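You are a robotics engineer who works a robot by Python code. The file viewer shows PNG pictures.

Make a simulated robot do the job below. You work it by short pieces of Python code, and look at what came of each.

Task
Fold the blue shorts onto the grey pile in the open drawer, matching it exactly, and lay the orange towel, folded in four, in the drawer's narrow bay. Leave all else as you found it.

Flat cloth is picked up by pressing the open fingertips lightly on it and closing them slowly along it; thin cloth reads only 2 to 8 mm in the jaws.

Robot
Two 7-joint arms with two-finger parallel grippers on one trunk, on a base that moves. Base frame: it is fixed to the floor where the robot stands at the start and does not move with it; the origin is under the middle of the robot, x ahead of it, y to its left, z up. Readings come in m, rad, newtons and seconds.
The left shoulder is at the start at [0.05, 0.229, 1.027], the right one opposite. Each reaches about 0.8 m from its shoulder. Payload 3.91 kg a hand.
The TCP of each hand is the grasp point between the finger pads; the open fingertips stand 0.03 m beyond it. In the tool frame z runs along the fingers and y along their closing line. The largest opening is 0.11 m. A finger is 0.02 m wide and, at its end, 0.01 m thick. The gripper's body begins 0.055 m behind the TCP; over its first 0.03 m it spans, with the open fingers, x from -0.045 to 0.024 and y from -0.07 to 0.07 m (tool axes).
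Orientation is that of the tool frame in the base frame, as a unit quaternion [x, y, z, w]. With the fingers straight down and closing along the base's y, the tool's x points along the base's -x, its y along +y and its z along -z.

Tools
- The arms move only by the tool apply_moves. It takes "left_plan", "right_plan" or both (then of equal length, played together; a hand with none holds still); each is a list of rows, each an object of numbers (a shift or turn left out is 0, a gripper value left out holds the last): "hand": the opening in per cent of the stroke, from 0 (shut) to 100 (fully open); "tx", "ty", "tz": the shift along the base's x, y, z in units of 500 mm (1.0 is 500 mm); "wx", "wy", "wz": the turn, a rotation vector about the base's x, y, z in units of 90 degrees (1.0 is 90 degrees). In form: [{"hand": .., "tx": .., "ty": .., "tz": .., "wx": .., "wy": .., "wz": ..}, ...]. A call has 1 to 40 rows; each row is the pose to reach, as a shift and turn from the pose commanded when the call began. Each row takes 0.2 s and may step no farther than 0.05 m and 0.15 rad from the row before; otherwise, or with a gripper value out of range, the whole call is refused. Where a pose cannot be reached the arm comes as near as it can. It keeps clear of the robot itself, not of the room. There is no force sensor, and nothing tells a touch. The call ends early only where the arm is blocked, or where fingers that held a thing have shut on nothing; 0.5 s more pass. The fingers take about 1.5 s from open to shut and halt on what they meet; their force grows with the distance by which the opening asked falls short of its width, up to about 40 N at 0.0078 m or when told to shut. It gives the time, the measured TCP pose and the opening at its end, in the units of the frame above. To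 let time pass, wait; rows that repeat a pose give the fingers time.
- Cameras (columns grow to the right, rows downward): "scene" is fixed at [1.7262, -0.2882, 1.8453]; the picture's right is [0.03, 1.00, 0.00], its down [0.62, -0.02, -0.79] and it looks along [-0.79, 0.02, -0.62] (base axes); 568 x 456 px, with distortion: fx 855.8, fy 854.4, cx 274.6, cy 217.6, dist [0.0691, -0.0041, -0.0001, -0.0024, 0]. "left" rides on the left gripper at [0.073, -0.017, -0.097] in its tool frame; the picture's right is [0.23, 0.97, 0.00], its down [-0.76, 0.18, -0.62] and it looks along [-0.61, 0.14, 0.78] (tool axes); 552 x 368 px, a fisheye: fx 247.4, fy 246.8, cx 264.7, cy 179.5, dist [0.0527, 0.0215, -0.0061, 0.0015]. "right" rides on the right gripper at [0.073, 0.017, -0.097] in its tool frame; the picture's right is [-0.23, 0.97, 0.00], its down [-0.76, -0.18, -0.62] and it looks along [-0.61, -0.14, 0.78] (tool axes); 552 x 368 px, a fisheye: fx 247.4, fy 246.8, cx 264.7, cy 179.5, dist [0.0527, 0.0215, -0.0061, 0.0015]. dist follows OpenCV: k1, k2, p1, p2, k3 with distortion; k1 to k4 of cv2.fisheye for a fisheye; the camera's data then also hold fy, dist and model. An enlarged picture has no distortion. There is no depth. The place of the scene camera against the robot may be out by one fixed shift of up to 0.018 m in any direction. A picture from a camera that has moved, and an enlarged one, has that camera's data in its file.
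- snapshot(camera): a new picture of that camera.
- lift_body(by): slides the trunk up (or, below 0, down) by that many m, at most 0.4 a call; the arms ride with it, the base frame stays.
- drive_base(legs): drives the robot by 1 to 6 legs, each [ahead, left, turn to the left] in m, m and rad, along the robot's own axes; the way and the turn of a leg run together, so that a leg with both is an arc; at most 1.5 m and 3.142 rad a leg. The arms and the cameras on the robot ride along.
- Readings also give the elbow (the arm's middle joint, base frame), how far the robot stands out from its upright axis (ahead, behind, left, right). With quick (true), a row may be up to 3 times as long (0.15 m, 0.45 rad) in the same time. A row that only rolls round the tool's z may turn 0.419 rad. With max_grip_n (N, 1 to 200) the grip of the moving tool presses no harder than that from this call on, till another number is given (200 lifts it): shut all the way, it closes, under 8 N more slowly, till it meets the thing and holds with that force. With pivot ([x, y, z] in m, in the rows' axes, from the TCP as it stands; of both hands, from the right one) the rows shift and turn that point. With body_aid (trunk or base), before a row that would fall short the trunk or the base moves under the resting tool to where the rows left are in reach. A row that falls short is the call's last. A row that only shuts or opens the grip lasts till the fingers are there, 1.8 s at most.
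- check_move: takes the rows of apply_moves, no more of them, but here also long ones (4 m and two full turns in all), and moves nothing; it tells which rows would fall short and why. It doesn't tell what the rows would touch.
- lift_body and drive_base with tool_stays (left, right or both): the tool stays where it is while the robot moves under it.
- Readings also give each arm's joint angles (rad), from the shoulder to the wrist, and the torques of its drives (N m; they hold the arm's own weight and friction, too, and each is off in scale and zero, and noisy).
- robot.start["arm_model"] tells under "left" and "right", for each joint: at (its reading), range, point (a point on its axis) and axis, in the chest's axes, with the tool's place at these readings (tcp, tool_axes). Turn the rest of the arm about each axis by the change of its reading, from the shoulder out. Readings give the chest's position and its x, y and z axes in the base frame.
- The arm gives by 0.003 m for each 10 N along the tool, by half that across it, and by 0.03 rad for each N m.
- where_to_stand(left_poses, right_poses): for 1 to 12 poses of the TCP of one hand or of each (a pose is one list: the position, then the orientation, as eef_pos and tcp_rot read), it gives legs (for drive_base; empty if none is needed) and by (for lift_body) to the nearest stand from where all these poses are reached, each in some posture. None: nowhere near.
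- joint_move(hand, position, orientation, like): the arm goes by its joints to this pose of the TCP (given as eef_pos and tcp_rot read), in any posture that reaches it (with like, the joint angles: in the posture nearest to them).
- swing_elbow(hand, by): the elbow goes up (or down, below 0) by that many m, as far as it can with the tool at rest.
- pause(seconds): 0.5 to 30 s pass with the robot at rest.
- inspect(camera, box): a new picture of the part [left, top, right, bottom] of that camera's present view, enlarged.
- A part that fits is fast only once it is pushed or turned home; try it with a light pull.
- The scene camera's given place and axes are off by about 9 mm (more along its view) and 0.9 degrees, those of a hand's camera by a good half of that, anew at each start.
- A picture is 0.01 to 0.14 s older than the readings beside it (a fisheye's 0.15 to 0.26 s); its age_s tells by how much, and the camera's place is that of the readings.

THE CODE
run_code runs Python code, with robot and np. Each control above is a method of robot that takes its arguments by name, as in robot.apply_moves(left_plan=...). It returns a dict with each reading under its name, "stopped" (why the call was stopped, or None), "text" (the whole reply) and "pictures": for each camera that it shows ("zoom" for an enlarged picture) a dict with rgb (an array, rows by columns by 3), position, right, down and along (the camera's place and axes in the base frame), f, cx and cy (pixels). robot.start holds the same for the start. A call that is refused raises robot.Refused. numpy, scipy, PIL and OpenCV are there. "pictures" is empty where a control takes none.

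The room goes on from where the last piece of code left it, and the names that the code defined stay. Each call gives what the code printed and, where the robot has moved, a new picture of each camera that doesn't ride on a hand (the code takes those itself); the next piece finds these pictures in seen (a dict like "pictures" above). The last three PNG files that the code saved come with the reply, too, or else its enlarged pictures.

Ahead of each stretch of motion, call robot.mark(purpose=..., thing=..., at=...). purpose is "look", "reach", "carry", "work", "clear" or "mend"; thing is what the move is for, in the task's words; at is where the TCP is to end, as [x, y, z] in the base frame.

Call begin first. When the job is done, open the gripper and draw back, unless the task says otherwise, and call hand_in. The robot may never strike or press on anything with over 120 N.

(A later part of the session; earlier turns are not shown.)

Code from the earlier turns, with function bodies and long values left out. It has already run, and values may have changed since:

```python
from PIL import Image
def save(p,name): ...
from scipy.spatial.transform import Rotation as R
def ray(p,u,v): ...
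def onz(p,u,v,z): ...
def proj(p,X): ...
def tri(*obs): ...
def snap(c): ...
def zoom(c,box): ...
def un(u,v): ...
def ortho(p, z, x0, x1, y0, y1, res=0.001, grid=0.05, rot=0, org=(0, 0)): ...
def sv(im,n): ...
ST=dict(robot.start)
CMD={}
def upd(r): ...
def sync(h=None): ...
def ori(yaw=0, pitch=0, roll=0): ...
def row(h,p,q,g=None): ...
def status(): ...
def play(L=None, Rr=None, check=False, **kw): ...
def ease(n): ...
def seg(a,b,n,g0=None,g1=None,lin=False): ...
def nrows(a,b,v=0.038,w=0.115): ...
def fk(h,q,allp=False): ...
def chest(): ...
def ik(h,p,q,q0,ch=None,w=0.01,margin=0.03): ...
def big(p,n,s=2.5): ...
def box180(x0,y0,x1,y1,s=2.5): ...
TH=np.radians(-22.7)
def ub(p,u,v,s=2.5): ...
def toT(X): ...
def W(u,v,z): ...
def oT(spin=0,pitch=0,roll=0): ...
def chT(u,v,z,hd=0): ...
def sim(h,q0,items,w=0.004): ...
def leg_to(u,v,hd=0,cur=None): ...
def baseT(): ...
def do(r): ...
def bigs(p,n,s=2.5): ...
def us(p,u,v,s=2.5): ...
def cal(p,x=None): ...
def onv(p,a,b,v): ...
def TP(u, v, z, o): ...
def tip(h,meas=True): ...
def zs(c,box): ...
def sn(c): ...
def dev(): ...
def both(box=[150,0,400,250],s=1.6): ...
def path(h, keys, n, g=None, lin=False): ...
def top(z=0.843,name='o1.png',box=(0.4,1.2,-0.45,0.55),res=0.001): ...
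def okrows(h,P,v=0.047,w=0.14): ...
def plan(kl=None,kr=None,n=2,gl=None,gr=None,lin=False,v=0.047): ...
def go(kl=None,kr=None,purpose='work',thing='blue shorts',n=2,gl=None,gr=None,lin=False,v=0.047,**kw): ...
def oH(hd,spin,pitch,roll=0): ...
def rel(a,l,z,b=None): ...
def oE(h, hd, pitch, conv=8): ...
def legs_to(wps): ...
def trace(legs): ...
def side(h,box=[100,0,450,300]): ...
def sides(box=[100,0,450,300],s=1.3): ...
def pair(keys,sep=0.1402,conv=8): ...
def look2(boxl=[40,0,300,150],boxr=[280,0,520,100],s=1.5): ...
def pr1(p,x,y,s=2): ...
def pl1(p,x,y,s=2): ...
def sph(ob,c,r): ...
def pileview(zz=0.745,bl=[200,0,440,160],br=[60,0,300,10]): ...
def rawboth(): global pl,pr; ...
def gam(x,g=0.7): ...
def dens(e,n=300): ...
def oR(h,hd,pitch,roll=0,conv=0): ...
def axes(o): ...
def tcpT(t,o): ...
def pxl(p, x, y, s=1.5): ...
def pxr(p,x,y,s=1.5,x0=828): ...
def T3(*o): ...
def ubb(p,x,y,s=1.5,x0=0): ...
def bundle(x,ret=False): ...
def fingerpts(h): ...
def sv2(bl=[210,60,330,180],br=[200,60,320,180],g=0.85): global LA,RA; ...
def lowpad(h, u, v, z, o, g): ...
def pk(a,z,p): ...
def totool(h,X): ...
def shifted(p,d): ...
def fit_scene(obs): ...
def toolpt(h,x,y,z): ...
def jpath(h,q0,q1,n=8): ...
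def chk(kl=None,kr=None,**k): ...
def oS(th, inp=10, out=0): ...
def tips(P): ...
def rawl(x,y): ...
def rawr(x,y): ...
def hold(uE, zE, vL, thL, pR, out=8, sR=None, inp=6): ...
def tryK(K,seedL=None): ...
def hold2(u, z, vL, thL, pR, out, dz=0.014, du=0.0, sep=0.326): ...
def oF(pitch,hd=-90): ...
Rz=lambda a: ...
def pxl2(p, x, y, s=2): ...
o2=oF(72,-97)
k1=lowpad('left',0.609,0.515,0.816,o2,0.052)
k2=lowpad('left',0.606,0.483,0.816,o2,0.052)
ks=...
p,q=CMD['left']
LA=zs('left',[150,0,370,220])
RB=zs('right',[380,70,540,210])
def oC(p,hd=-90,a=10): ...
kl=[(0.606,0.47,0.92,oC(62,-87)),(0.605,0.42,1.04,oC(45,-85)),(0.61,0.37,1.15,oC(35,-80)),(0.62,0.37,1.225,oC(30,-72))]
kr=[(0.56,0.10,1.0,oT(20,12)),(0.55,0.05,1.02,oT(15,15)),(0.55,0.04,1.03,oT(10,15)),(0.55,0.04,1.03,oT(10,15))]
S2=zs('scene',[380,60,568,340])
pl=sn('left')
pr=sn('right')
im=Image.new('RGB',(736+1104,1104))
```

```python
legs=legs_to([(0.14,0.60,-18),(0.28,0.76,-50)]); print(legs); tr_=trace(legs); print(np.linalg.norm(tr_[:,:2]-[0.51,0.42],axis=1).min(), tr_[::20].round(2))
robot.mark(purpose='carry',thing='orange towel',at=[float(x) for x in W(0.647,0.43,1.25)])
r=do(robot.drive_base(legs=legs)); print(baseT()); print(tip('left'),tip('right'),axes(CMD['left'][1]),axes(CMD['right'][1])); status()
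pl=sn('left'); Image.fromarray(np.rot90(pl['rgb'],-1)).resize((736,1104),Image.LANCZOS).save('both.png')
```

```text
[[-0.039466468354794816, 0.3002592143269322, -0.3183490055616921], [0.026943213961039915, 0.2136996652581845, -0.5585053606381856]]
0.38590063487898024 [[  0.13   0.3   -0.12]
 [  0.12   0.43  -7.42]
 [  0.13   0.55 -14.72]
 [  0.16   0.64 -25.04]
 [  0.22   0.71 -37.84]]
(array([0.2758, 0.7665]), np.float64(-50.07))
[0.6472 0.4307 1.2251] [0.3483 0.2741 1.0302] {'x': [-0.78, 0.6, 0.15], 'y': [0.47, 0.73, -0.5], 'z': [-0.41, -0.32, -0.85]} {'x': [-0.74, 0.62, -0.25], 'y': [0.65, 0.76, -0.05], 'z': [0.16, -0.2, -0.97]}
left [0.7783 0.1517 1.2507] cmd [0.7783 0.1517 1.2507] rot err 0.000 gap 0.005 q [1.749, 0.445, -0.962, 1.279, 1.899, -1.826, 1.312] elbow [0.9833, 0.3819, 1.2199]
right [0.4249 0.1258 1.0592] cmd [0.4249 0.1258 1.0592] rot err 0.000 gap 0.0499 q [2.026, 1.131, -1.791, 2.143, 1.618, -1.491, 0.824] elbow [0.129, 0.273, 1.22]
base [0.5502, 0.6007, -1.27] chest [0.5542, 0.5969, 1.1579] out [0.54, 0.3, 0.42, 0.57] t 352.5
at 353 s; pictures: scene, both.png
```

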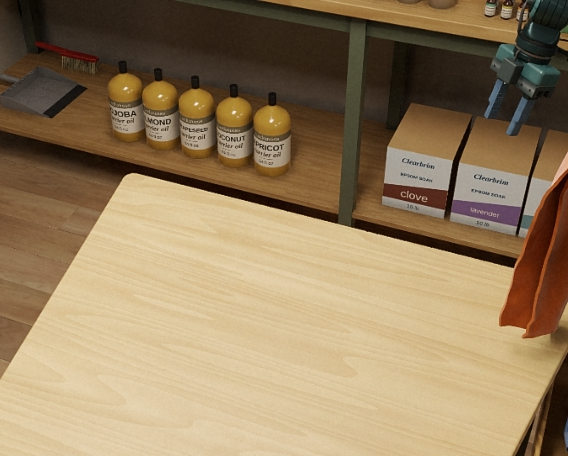

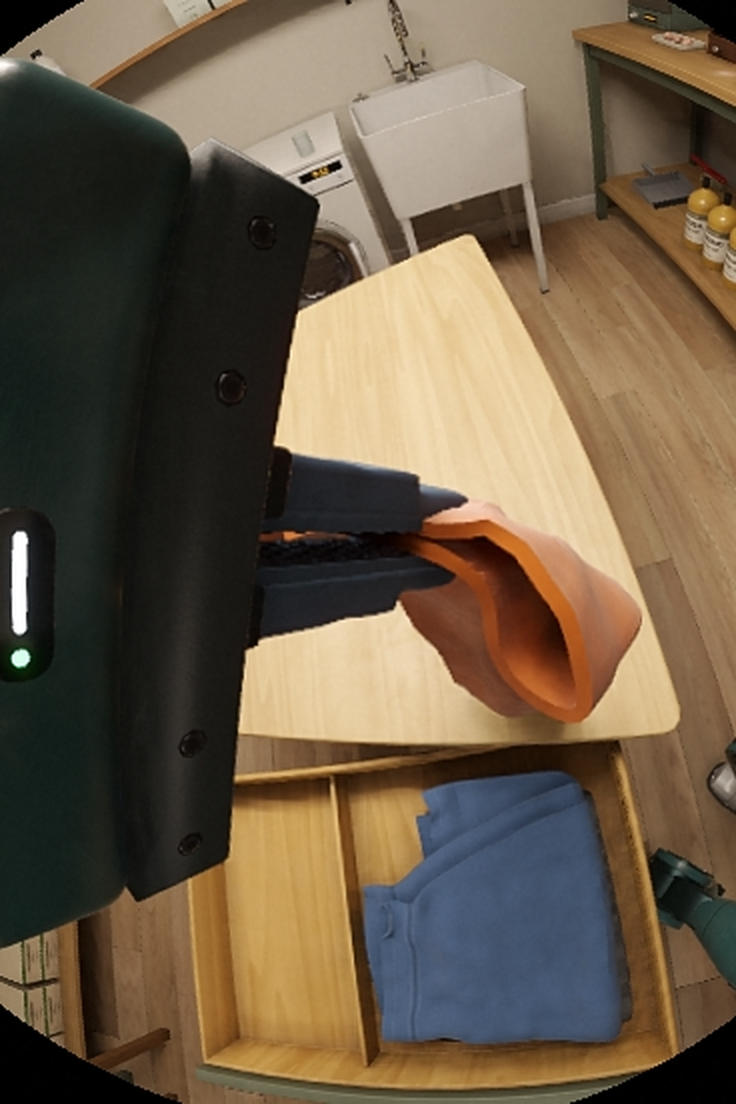

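```python
LD=zs('left',[380,0,552,250]); print(toT(LD['position']))
sv(np.concatenate([ortho(pl,0.713,0.5,1.15,0.40,0.90,rot=TH,res=0.0007),ortho(pl,0.76,0.5,1.15,0.40,0.90,rot=TH,res=0.0007)],1),'o1.png')
def rawl2(x,y): return (pl,(y+0.5)/2-0.5,367-((x+0.5)/2-0.5))
for nm,p,z in [('div top right',(333,778),0.757),('div top left',(368,1062),0.757),('div floor right',(350,790),0.713),('div floor left',(377,1045),0.713),('far floor left',(238,1043),0.713),('far rim left',(205,1063),0.79),('far floor mid',(228,900),0.713),('far rim mid',(195,900),0.79),('near rim right',(613,747),0.79),('near rim left',(678,1058),0.79)]:
    print(nm,toT(onz(*rawl2(*p),z)))
```

```text
[0.6342 0.499  1.3494]
div top right [0.8902 0.4598 0.757 ]
div top left [0.8894 0.8129 0.757 ]
div floor right [0.8869 0.4755 0.713 ]
div floor left [0.8935 0.8118 0.713 ]
far floor left [1.0967 0.8287 0.713 ]
far rim left [1.095  0.8256 0.79  ]
far floor mid [1.0895 0.6187 0.713 ]
far rim mid [1.0862 0.6067 0.79  ]
near rim right [0.5622 0.4866 0.79  ]
near rim left [0.5582 0.8225 0.79  ]
at 354 s; pictures: o1.png
```

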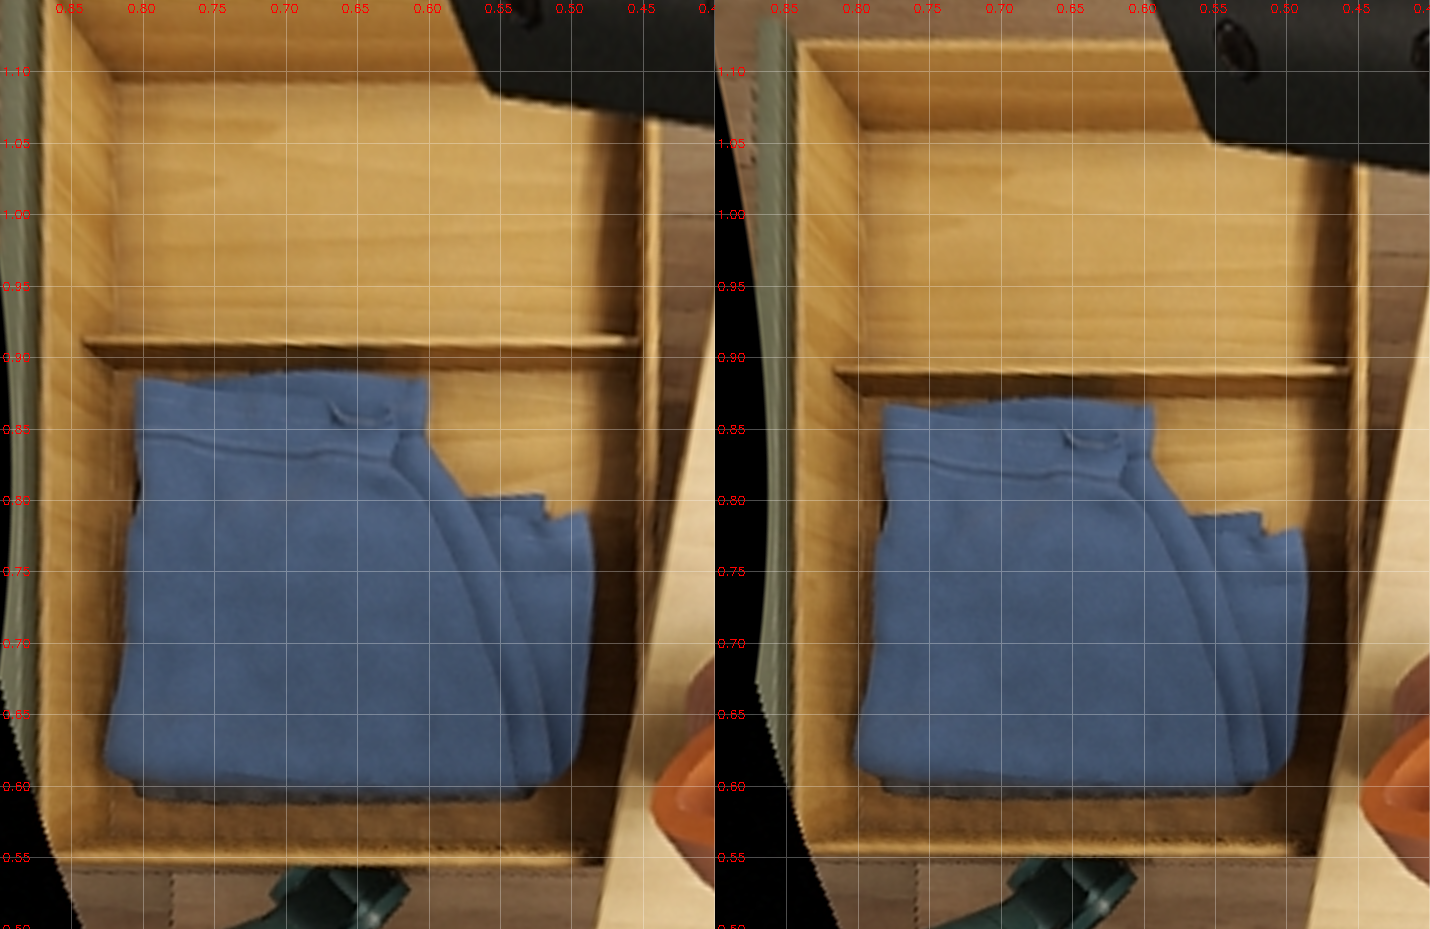

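```python
kl=[(0.80,0.54,1.225,oC(32,-108)),(0.95,0.66,1.19,oC(28,-95)),(0.992,0.69,1.11,oC(22,-90))]
kr=[(0.45,0.35,1.03,oH(-30,5,20)),(0.56,0.45,1.03,oH(-10,0,28)),(0.64,0.53,1.02,oH(10,0,35))]
_=chk(kl,kr,n=14)
sim('left',ST['left_joint angles'],[(chest(),tcpT(k[:3],k[3]),k[3]) for k in kl+[(0.992,0.51,0.89,oC(15)),(0.992,0.657,0.735,oC(38))]])
sim('right',ST['right_joint angles'],[(chest(),tcpT(k[:3],k[3]),k[3]) for k in kr])
```

```text
every row is in reach
left (0.81, 0.553, 1.25) [ 1.714  0.823 -0.899  1.274  1.892 -1.914  1.2  ] 0.0 0.0 elb [0.8  0.84 1.2 ]
left (0.956, 0.673, 1.216) [ 1.851  1.02  -1.146  0.908  1.794 -1.977  0.84 ] 0.0 0.0 elb [0.79 0.9  1.22]
left (0.997, 0.701, 1.137) [ 1.732  1.075 -1.211  0.864  1.724 -1.887  0.749] 0.0 0.0 elb [0.8  0.92 1.19]
left (0.997, 0.518, 0.919) [ 1.451  0.426 -1.292  0.132  1.642 -1.471  0.534] 0.0065 0.031 elb [0.76 0.72 1.13]
left (0.997, 0.675, 0.758) [ 0.993  0.678 -0.934  0.065  2.003 -1.326 -0.126] 0.0047 0.022 elb [0.77 0.82 1.03]
right (0.441, 0.355, 1.058) [ 1.965  0.828 -1.732  2.155  1.575 -1.336  0.895] 0.0 0.0 elb [0.1  0.28 1.24]
right (0.546, 0.452, 1.056) [ 1.894  0.469 -1.674  2.064  1.45  -1.173  0.959] 0.0 0.0 elb [0.21 0.29 1.25]
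right (0.623, 0.527, 1.045) [ 1.799  0.235 -1.654  1.895  1.382 -0.983  0.722] 0.0 0.0 elb [0.29 0.32 1.23]
at 354 s; pictures: scene
```

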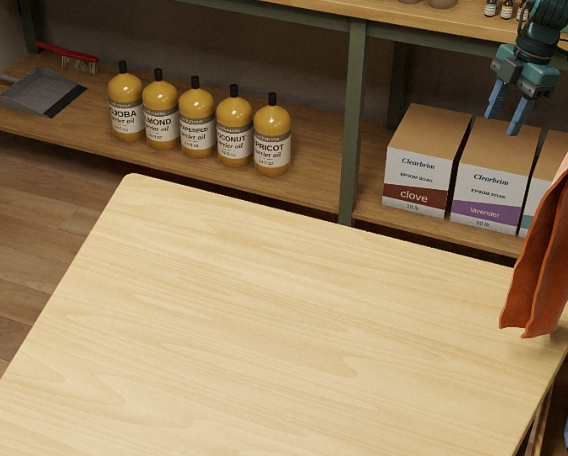

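```python
kl=[(0.80,0.54,1.225,oC(34,-108)),(0.93,0.64,1.22,oC(33,-97)),(0.992,0.69,1.21,oC(33,-90))]
kr=[(0.45,0.35,1.06,oH(-30,5,20)),(0.56,0.45,1.10,oH(-10,0,28)),(0.64,0.53,1.12,oH(10,0,35))]
ch2=(chest()[0]-[0,0,0.10],chest()[1])
sim('left',ST['left_joint angles'],[(ch2,tcpT(k[:3],k[3]),k[3]) for k in [(0.992,0.69,1.11,oC(33)),(0.992,0.69,1.06,oC(22)),(0.992,0.51,0.89,oC(15)),(0.992,0.657,0.735,oC(38))]])
r=go(kl,kr,purpose='carry',thing='orange towel',n=16,gr=80)
robot.mark(purpose='carry',thing='orange towel',at=[float(x) for x in TP(0.992,0.69,1.11,oC(33))[0]])
r=do(robot.lift_body(by=-0.10)); status(); print(tip('left'),tip('right'))
def lr():
    global pl,pr,RB
    pl=sn('left'); pr=sn('right'); RB=zs('right',[170,50,400,240])
    im=Image.new('RGB',(736+1104,1104)); im.paste(Image.fromarray(np.rot90(gam(pl['rgb'],0.85),-1)).resize((736,1104),Image.LANCZOS),(0,0)); im.paste(Image.fromarray(gam(RB['rgb'],0.85)[::-1,::-1]).resize((1104,1104),Image.LANCZOS),(736,0)); im.save('both.png')
def rb(x,y): return ub(RB,x-736,y,2)
lr()
```

```text
left (0.997, 0.706, 1.135) [ 1.965  0.982 -1.202  0.628  1.75  -1.977  0.693] 0.0 0.0 elb [0.79 0.9  1.14]
left (0.997, 0.701, 1.087) [ 1.898  0.984 -1.286  0.708  1.702 -1.977  0.716] 0.0 0.0 elb [0.79 0.89 1.12]
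left (0.997, 0.518, 0.919) [ 1.628  0.429 -1.346  0.132  1.644 -1.629  0.583] 0.0058 0.028 elb [0.76 0.72 1.08]
left (0.997, 0.675, 0.758) [ 1.193  0.728 -1.034  0.065  1.965 -1.538 -0.022] 0.0228 0.108 elb [0.78 0.82 0.98]
left [1.1928 0.2668 1.1352] cmd [1.1928 0.2668 1.1352] rot err 0.000 gap 0.005 q [1.929, 0.976, -1.103, 0.63, 1.684, -1.997, 0.693] elbow [1.0739, 0.5209, 1.1331]
right [0.7787 0.2459 1.0458] cmd [0.7787 0.2459 1.0458] rot err 0.000 gap 0.088 q [1.958, 0.232, -1.508, 1.792, 1.644, -1.11, 0.6] elbow [0.382, 0.1973, 1.1751]
base [0.5504, 0.6008, -1.272] chest [0.5542, 0.5971, 1.0583] out [0.54, 0.3, 0.66, 0.33] t 359.6
[0.9922 0.6903 1.1104] [0.6404 0.5304 1.0212]
at 360 s; pictures: scene, both.png
```

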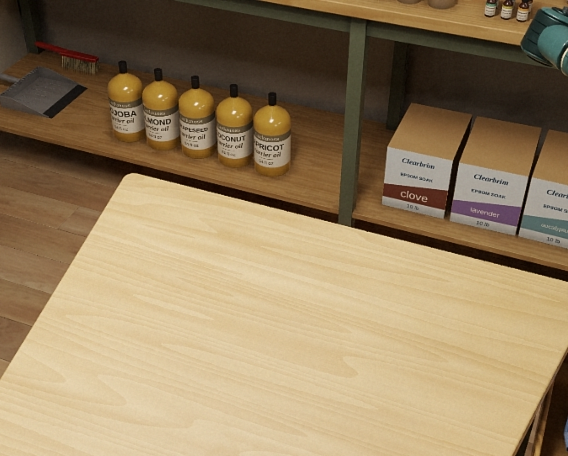

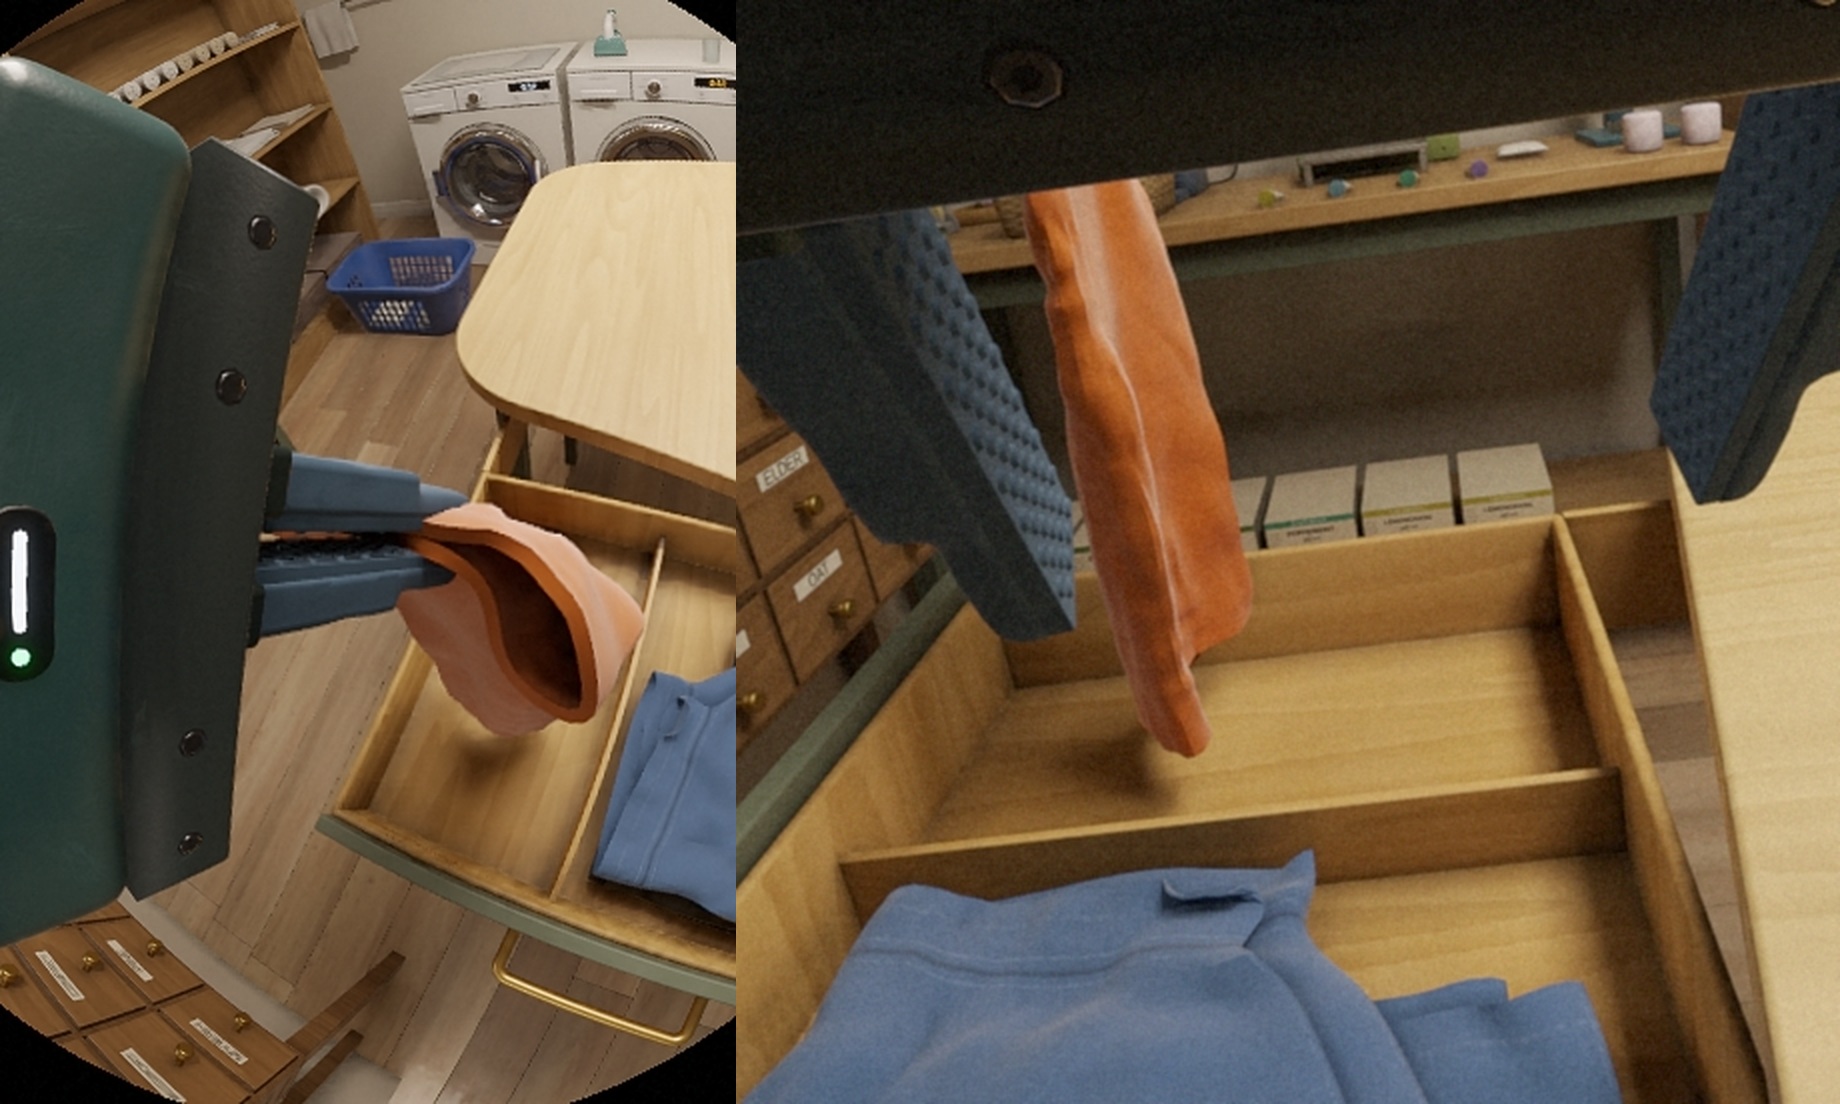

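```python
for nm,p in [('near',(1190,755)),('far',(1240,630)),('mid',(1192,662))]:
    print(nm,[toT(onz(*rb(*p),z)).round(3).tolist() for z in (0.755,0.765,0.775)])
for nm,p,z in [('div top r',(1617,772),0.757),('div top l',(840,856),0.757),('far floor r',(1560,627),0.713),('far floor l',(1015,690),0.713),('shadow',(1160,790),0.713)]:
    print(nm,toT(onz(*rb(*p),z)))
for nm,p,z in [('div top r',(662,540),0.757),('div top l',(553,895),0.757),('far floor l',(367,812),0.713),('shadow',(490,780),0.713)]:
    print(nm,toT(onz(*rawl2(*p),z)))
K=[(0.995,0.70,1.065,oC(28,-90,8)),(0.995,0.665,1.03,oC(22,-90,6)),(0.995,0.60,0.965,oC(25,-90,4)),(0.995,0.52,0.885,oC(30,-90,4)),(0.995,0.58,0.845,oC(38,-90,6)),(0.995,0.635,0.79,oC(38,-90,8)),(0.995,0.657,0.74,oC(38,-90,10))]
_=chk(K,None,n=20)
```

```text
near [[0.963, 0.67, 0.755], [0.95, 0.666, 0.765], [0.936, 0.661, 0.775]]
far [[1.085, 0.66, 0.755], [1.067, 0.656, 0.765], [1.05, 0.652, 0.775]]
mid [[1.054, 0.685, 0.755], [1.037, 0.68, 0.765], [1.021, 0.676, 0.775]]
div top r [0.9101 0.4571 0.757 ]
div top l [0.9146 0.8312 0.757 ]
far floor r [1.1119 0.4538 0.713 ]
far floor l [1.1148 0.8265 0.713 ]
shadow [0.993  0.7003 0.713 ]
div top r [0.9005 0.4618 0.757 ]
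div top l [0.9026 0.8183 0.757 ]
far floor l [1.0997 0.8249 0.713 ]
shadow [0.9969 0.744  0.713 ]
every row is in reach
at 360 s; pictures: scene
```

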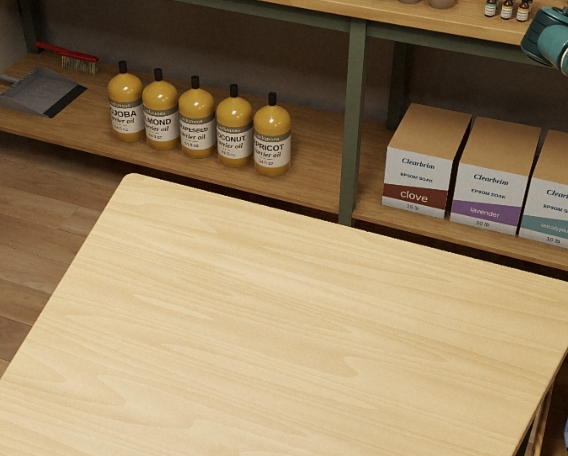

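```python
K=[(0.997,0.725,1.085,oC(28,-90,9)),(0.997,0.705,1.052,oC(20,-90,8)),(0.997,0.665,1.025,oC(18,-90,7)),(0.997,0.62,0.985,oC(20,-90,6))]
r=go(K,None,purpose='work',thing='orange towel',n=14); status(); lr()
```

```text
left [1.1657 0.1948 1.0122] cmd [1.1659 0.1954 1.013 ] rot err 0.003 gap 0.005 q [1.681, 0.927, -1.213, 0.82, 1.641, -1.77, 0.815] elbow [1.0721, 0.4932, 1.0869]
right [0.7786 0.2461 1.0442] cmd [0.7787 0.2459 1.0458] rot err 0.000 gap 0.088 q [1.957, 0.232, -1.51, 1.794, 1.642, -1.11, 0.6] elbow [0.382, 0.1969, 1.1741]
base [0.5504, 0.6007, -1.272] chest [0.5542, 0.5971, 1.0578] out [0.61, 0.3, 0.57, 0.33] t 363.3
at 364 s; pictures: scene, both.png
```

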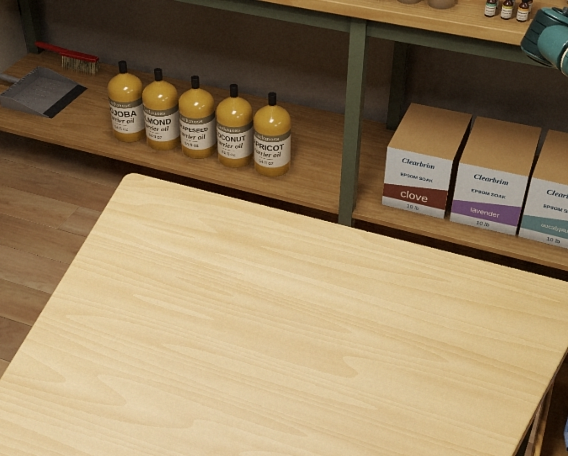

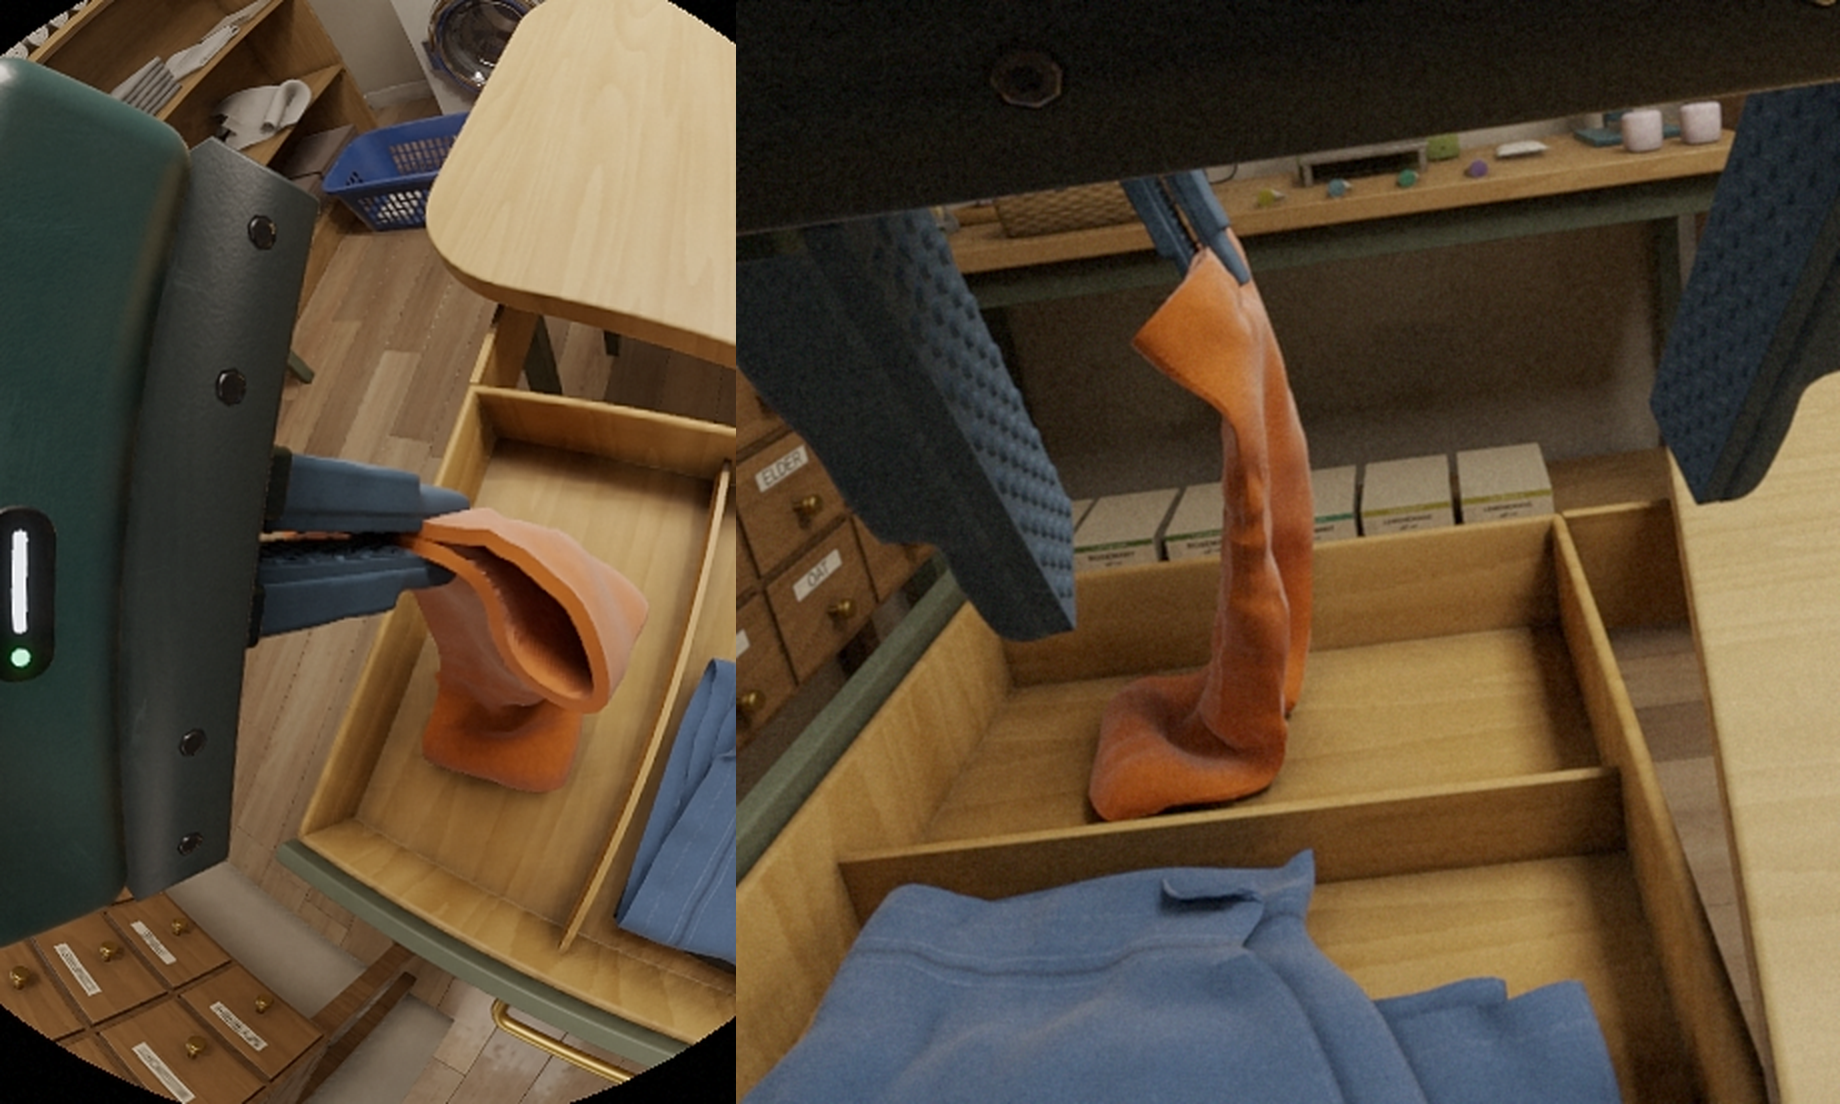

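```python
LA=zs('left',[320,60,420,170]); RA=zs('right',[275,85,345,150])
im=np.concatenate([np.rot90(gam(LA['rgb'],0.65),-1),gam(RA['rgb'],0.65)[::-1,::-1]],1); Image.fromarray(im).resize((1656,828),Image.LANCZOS).save('both.png')
sv(ortho(pl,0.722,0.86,1.14,0.44,0.84,rot=TH,res=0.0005),'o1.png')
```

```text
at 364 s; pictures: both.png, o1.png
```

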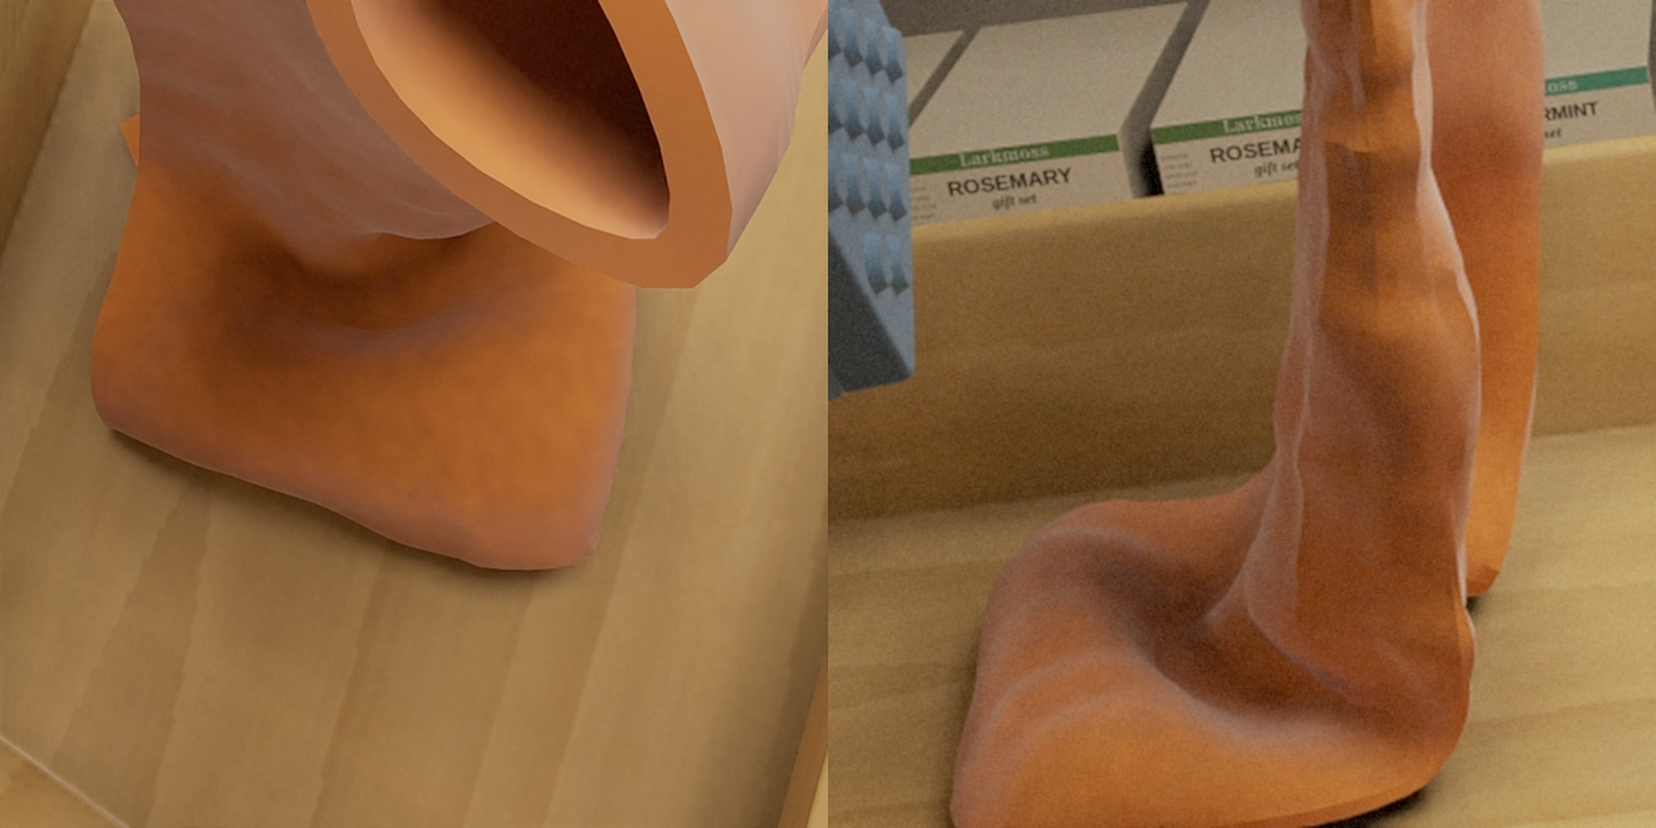

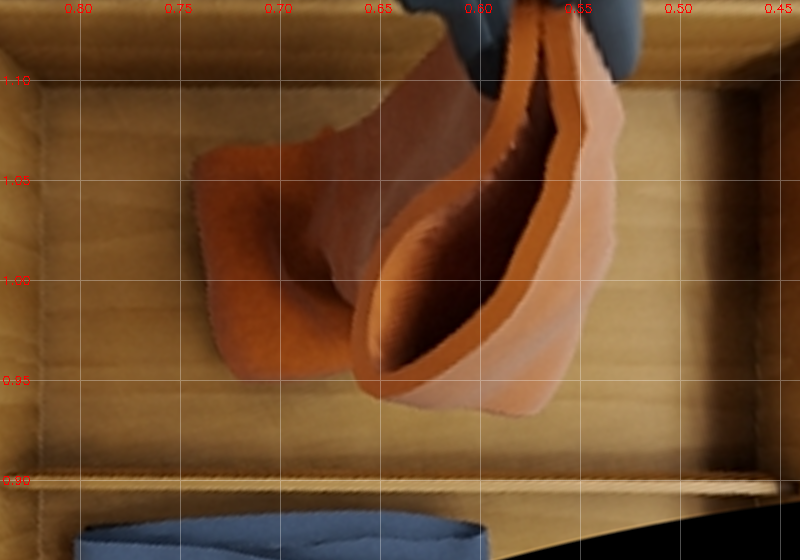

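```python
K=[(0.997,0.70,1.07,oC(30,-90,7)),(0.997,0.77,1.16,oC(42,-90,7)),(0.997,0.885,1.175,oC(48,-90,7))]
_=chk(K,None,n=14)
r=go(K,None,purpose='mend',thing='orange towel',n=14); status()
pl=sn('left'); RB=zs('right',[250,60,480,250])
im=Image.new('RGB',(736+1104,1104)); im.paste(Image.fromarray(np.rot90(gam(pl['rgb'],0.85),-1)).resize((736,1104),Image.LANCZOS),(0,0)); im.paste(Image.fromarray(gam(RB['rgb'],0.85)[::-1,::-1]).resize((1104,1104),Image.LANCZOS),(736,0)); im.save('both.png')
```

```text
left hand would fall short: row 12, 13, 14 (row 12: joint 3, 6 at its end (1 is at the shoulder); short by 0.009 m and 0.0 rad; the last pose is in reach with the trunk moved by 0.05 m; with body_aid the robot looks for a place from which the rows are in reach)
Traceback (most recent call last):
  File "code171", line 3, in <module>
    r=go(K,None,purpose='mend',thing='orange towel',n=14); status()
  File "code41", line 8, in go
    if 'every row' not in t: raise Exception(t)
                             ^^^^^^^^^^^^^^^^^^
Exception: left hand would fall short: row 12, 13, 14 (row 12: joint 3, 6 at its end (1 is at the shoulder); short by 0.009 m and 0.0 rad; the last pose is in reach with the trunk moved by 0.05 m; with body_aid the robot looks for a place from which the rows are in reach)
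at 364 s; pictures: scene
```

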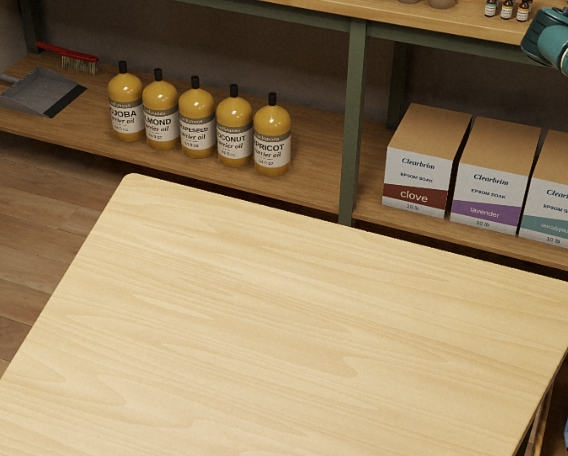

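```python
for pt,a,hd in [(48,0,-90),(58,0,-88),(40,-5,-85)]:
    K=[(0.997,0.70,1.07,oC(30,-90,5)),(0.997,0.78,1.16,oC(pt-6,hd,a)),(0.995,0.90,1.165,oC(pt,hd,a)),(0.995,0.895,1.10,oC(pt-8,hd,a)),(0.997,0.82,1.05,oC(28,-90,3)),(0.997,0.76,0.99,oC(20,-90,5))]
    _=chk(K,None,n=14)
```

```text
every row is in reach
every row is in reach
every row is in reach
at 364 s; pictures: scene
```

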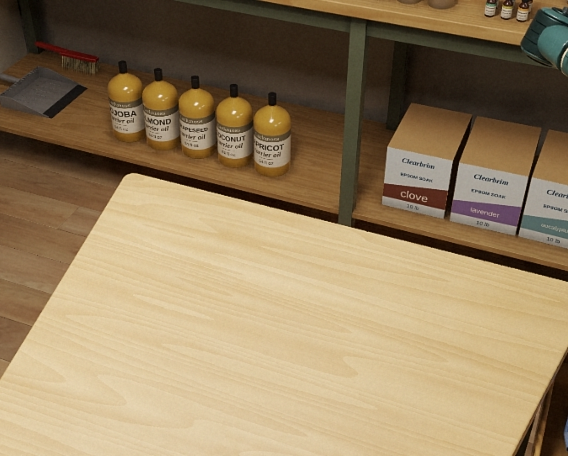

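```python
K=[(0.997,0.70,1.07,oC(30,-90,5)),(0.997,0.78,1.16,oC(42,-90,0)),(0.992,0.915,1.165,oC(48,-90,0))]
r=go(K,None,purpose='mend',thing='orange towel',n=14); status()
def lr2(box=[250,60,480,250]):
    global pl,RB
    pl=sn('left'); RB=zs('right',box)
    im=Image.new('RGB',(736+1104,1104)); im.paste(Image.fromarray(np.rot90(gam(pl['rgb'],0.85),-1)).resize((736,1104),Image.LANCZOS),(0,0)); im.paste(Image.fromarray(gam(RB['rgb'],0.85)[::-1,::-1]).resize((1104,1104),Image.LANCZOS),(736,0)); im.save('both.png')
lr2()
```

```text
left [1.2769 0.4824 1.1842] cmd [1.2769 0.4819 1.1851] rot err 0.002 gap 0.005 q [2.941, 1.255, -2.354, 0.517, 2.161, -2.009, 0.361] elbow [1.0759, 0.6661, 1.1622]
right [0.7786 0.246  1.044 ] cmd [0.7787 0.2459 1.0458] rot err 0.000 gap 0.088 q [1.958, 0.232, -1.508, 1.794, 1.644, -1.11, 0.6] elbow [0.382, 0.1969, 1.1741]
base [0.5504, 0.6008, -1.272] chest [0.5545, 0.597, 1.0571] out [0.46, 0.3, 0.81, 0.33] t 366.9
at 368 s; pictures: scene, both.png
```

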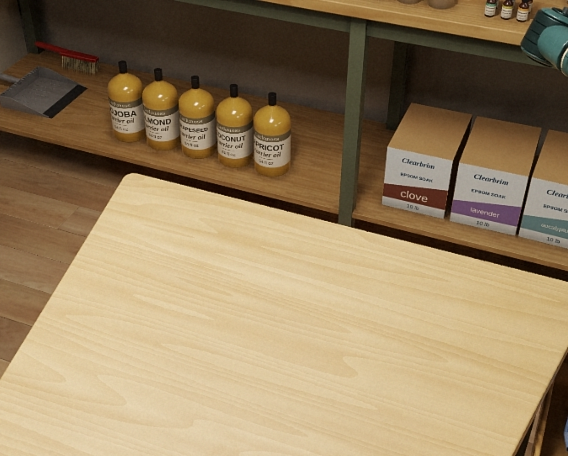

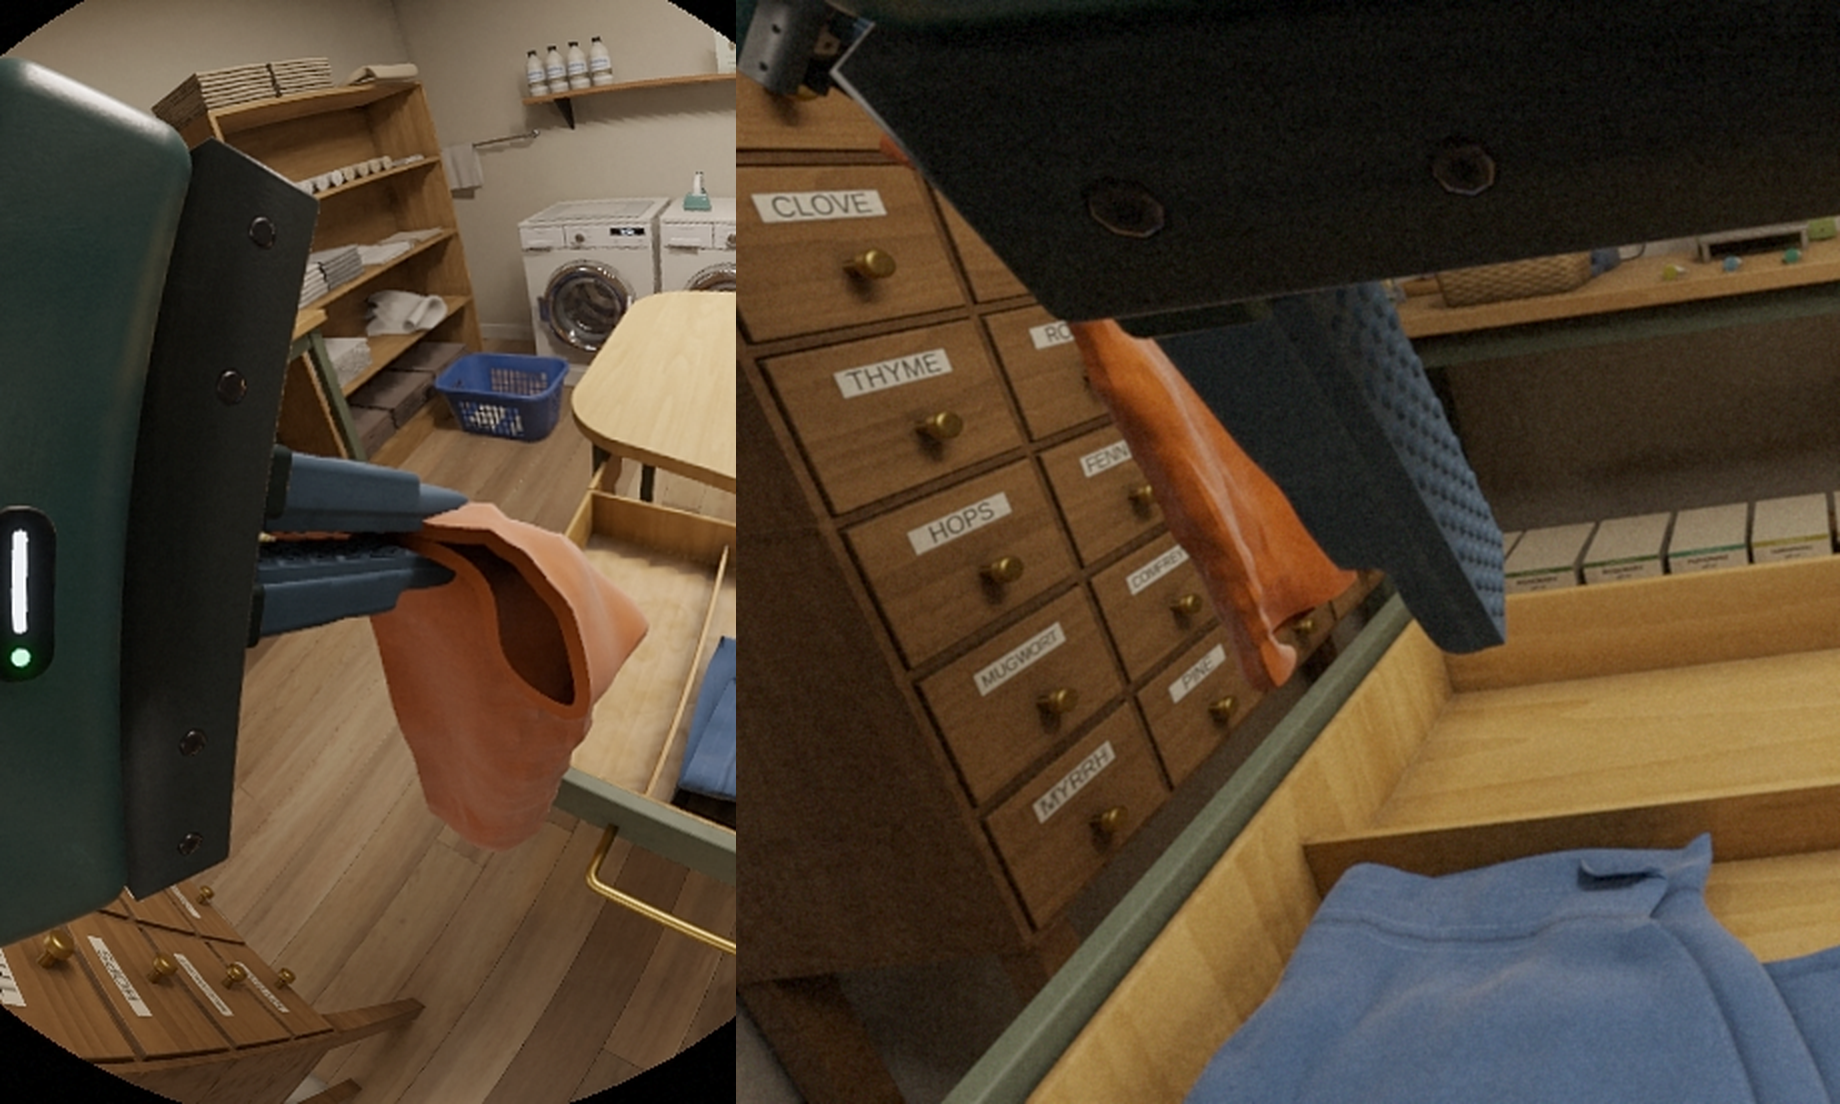

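```python
for nm,p in [('near',(1280,683)),('near2',(1297,660)),('far',(1357,577))]:
    print(nm,[toT(onz(*rb(*p),z)).round(3).tolist() for z in (0.82,0.83,0.84)])
print('rim outer',[toT(onz(*rb(*p),0.805)).round(3).tolist() for p in [(1390,598),(1240,770),(1050,990)]])
print('left cam rim',[toT(onz(*rawl2(*p),0.805)).round(3).tolist() for p in [(560,800),(640,835),(570,768),(650,800)]], 'handle',toT(onz(*rawl2(592,880),0.76)))
```

```text
near [[0.978, 0.86, 0.82], [0.96, 0.847, 0.83], [0.942, 0.835, 0.84]]
near2 [[1.004, 0.864, 0.82], [0.985, 0.851, 0.83], [0.966, 0.838, 0.84]]
far [[1.125, 0.88, 0.82], [1.101, 0.867, 0.83], [1.078, 0.853, 0.84]]
rim outer [[1.112, 0.853, 0.805], [0.916, 0.853, 0.805], [0.783, 0.852, 0.805]]
left cam rim [[0.973, 0.867, 0.805], [0.898, 0.866, 0.805], [0.978, 0.836, 0.805], [0.901, 0.834, 0.805]] handle [0.9172 0.91   0.76  ]
at 368 s; pictures: none, as the robot has not moved
```

```python
K=[(0.985,0.955,1.15,oC(48,-86,0)),(0.985,0.95,1.10,oC(42,-86,0)),(0.992,0.885,1.085,oC(32,-89,0)),(0.997,0.82,1.055,oC(24,-90,2)),(0.997,0.76,1.0,oC(18,-90,4))]
_=chk(K,None,n=18)
r=go(K,None,purpose='mend',thing='orange towel',n=18); status()
lr2([230,50,440,240])
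```

```text
left hand would fall short: row 1, 2, 3, 4, 5, 6, 7, 8, 9 (row 1: joint 1, 6 at its end (1 is at the shoulder); short by 0.005 m and 0.0 rad; another posture of the arm reaches the last pose; with body_aid the robot looks for a place from which the rows are in reach)
Traceback (most recent call last):
  File "code175", line 3, in <module>
    r=go(K,None,purpose='mend',thing='orange towel',n=18); status()
  File "code41", line 8, in go
    if 'every row' not in t: raise Exception(t)
                             ^^^^^^^^^^^^^^^^^^
Exception: left hand would fall short: row 1, 2, 3, 4, 5, 6, 7, 8, 9 (row 1: joint 1, 6 at its end (1 is at the shoulder); short by 0.005 m and 0.0 rad; another posture of the arm reaches the last pose; with body_aid the robot looks for a place from which the rows are in reach)
at 371 s; pictures: scene
```

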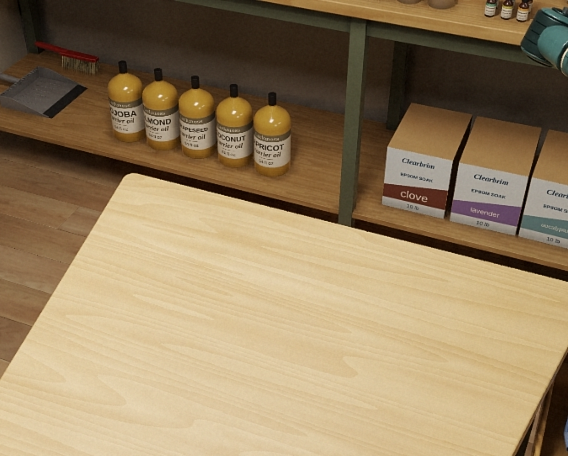

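```python
for hd,a in [(-76,-3),(-70,-5)]:
    K=[(0.985,0.955,1.15,oC(48,hd,a)),(0.985,0.95,1.10,oC(44,hd,a)),(0.992,0.885,1.085,oC(34,-84,-2)),(0.997,0.82,1.055,oC(24,-90,2)),(0.997,0.76,1.0,oC(18,-90,4))]
    t=chk(K,None,n=18)['text']
    if 'every row' in t: break
r=go(K,None,purpose='mend',thing='orange towel',n=18); status()
lr2([230,50,440,240])
```

```text
left hand would fall short: row 1, 2, 3, 4, 5 (row 1: joint 1, 6 at its end (1 is at the shoulder); short by 0.004 m and 0.017 rad; another posture of the arm reaches the last pose; with body_aid the robot looks for a place from which the rows are in reach)
left hand would fall short: row 2, 3 (row 2: joint 1, 6 at its end (1 is at the shoulder); short by 0.013 m and 0.087 rad; another posture of the arm reaches the last pose; with body_aid the robot looks for a place from which the rows are in reach)
Traceback (most recent call last):
  File "code176", line 5, in <module>
    r=go(K,None,purpose='mend',thing='orange towel',n=18); status()
  File "code41", line 8, in go
    if 'every row' not in t: raise Exception(t)
                             ^^^^^^^^^^^^^^^^^^
Exception: left hand would fall short: row 2, 3 (row 2: joint 1, 6 at its end (1 is at the shoulder); short by 0.013 m and 0.087 rad; another posture of the arm reaches the last pose; with body_aid the robot looks for a place from which the rows are in reach)
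at 374 s; pictures: scene
```

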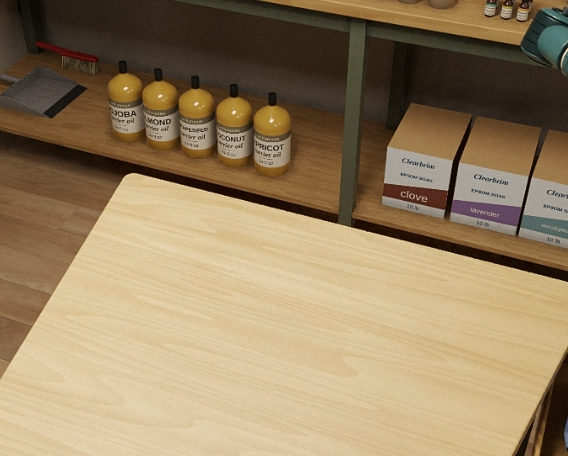

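```python
status()
import inspect as _i
lr()
```

```text
left [1.2769 0.4824 1.1842] cmd [1.2769 0.4819 1.1851] rot err 0.002 gap 0.005 q [2.941, 1.255, -2.354, 0.517, 2.161, -2.009, 0.361] elbow [1.0759, 0.6661, 1.1622]
right [0.7786 0.246  1.044 ] cmd [0.7787 0.2459 1.0458] rot err 0.000 gap 0.088 q [1.958, 0.232, -1.508, 1.794, 1.644, -1.11, 0.6] elbow [0.382, 0.1969, 1.1741]
base [0.5504, 0.6008, -1.272] chest [0.5545, 0.597, 1.0571] out [0.46, 0.3, 0.81, 0.33] t 366.9
at 374 s; pictures: both.png
```

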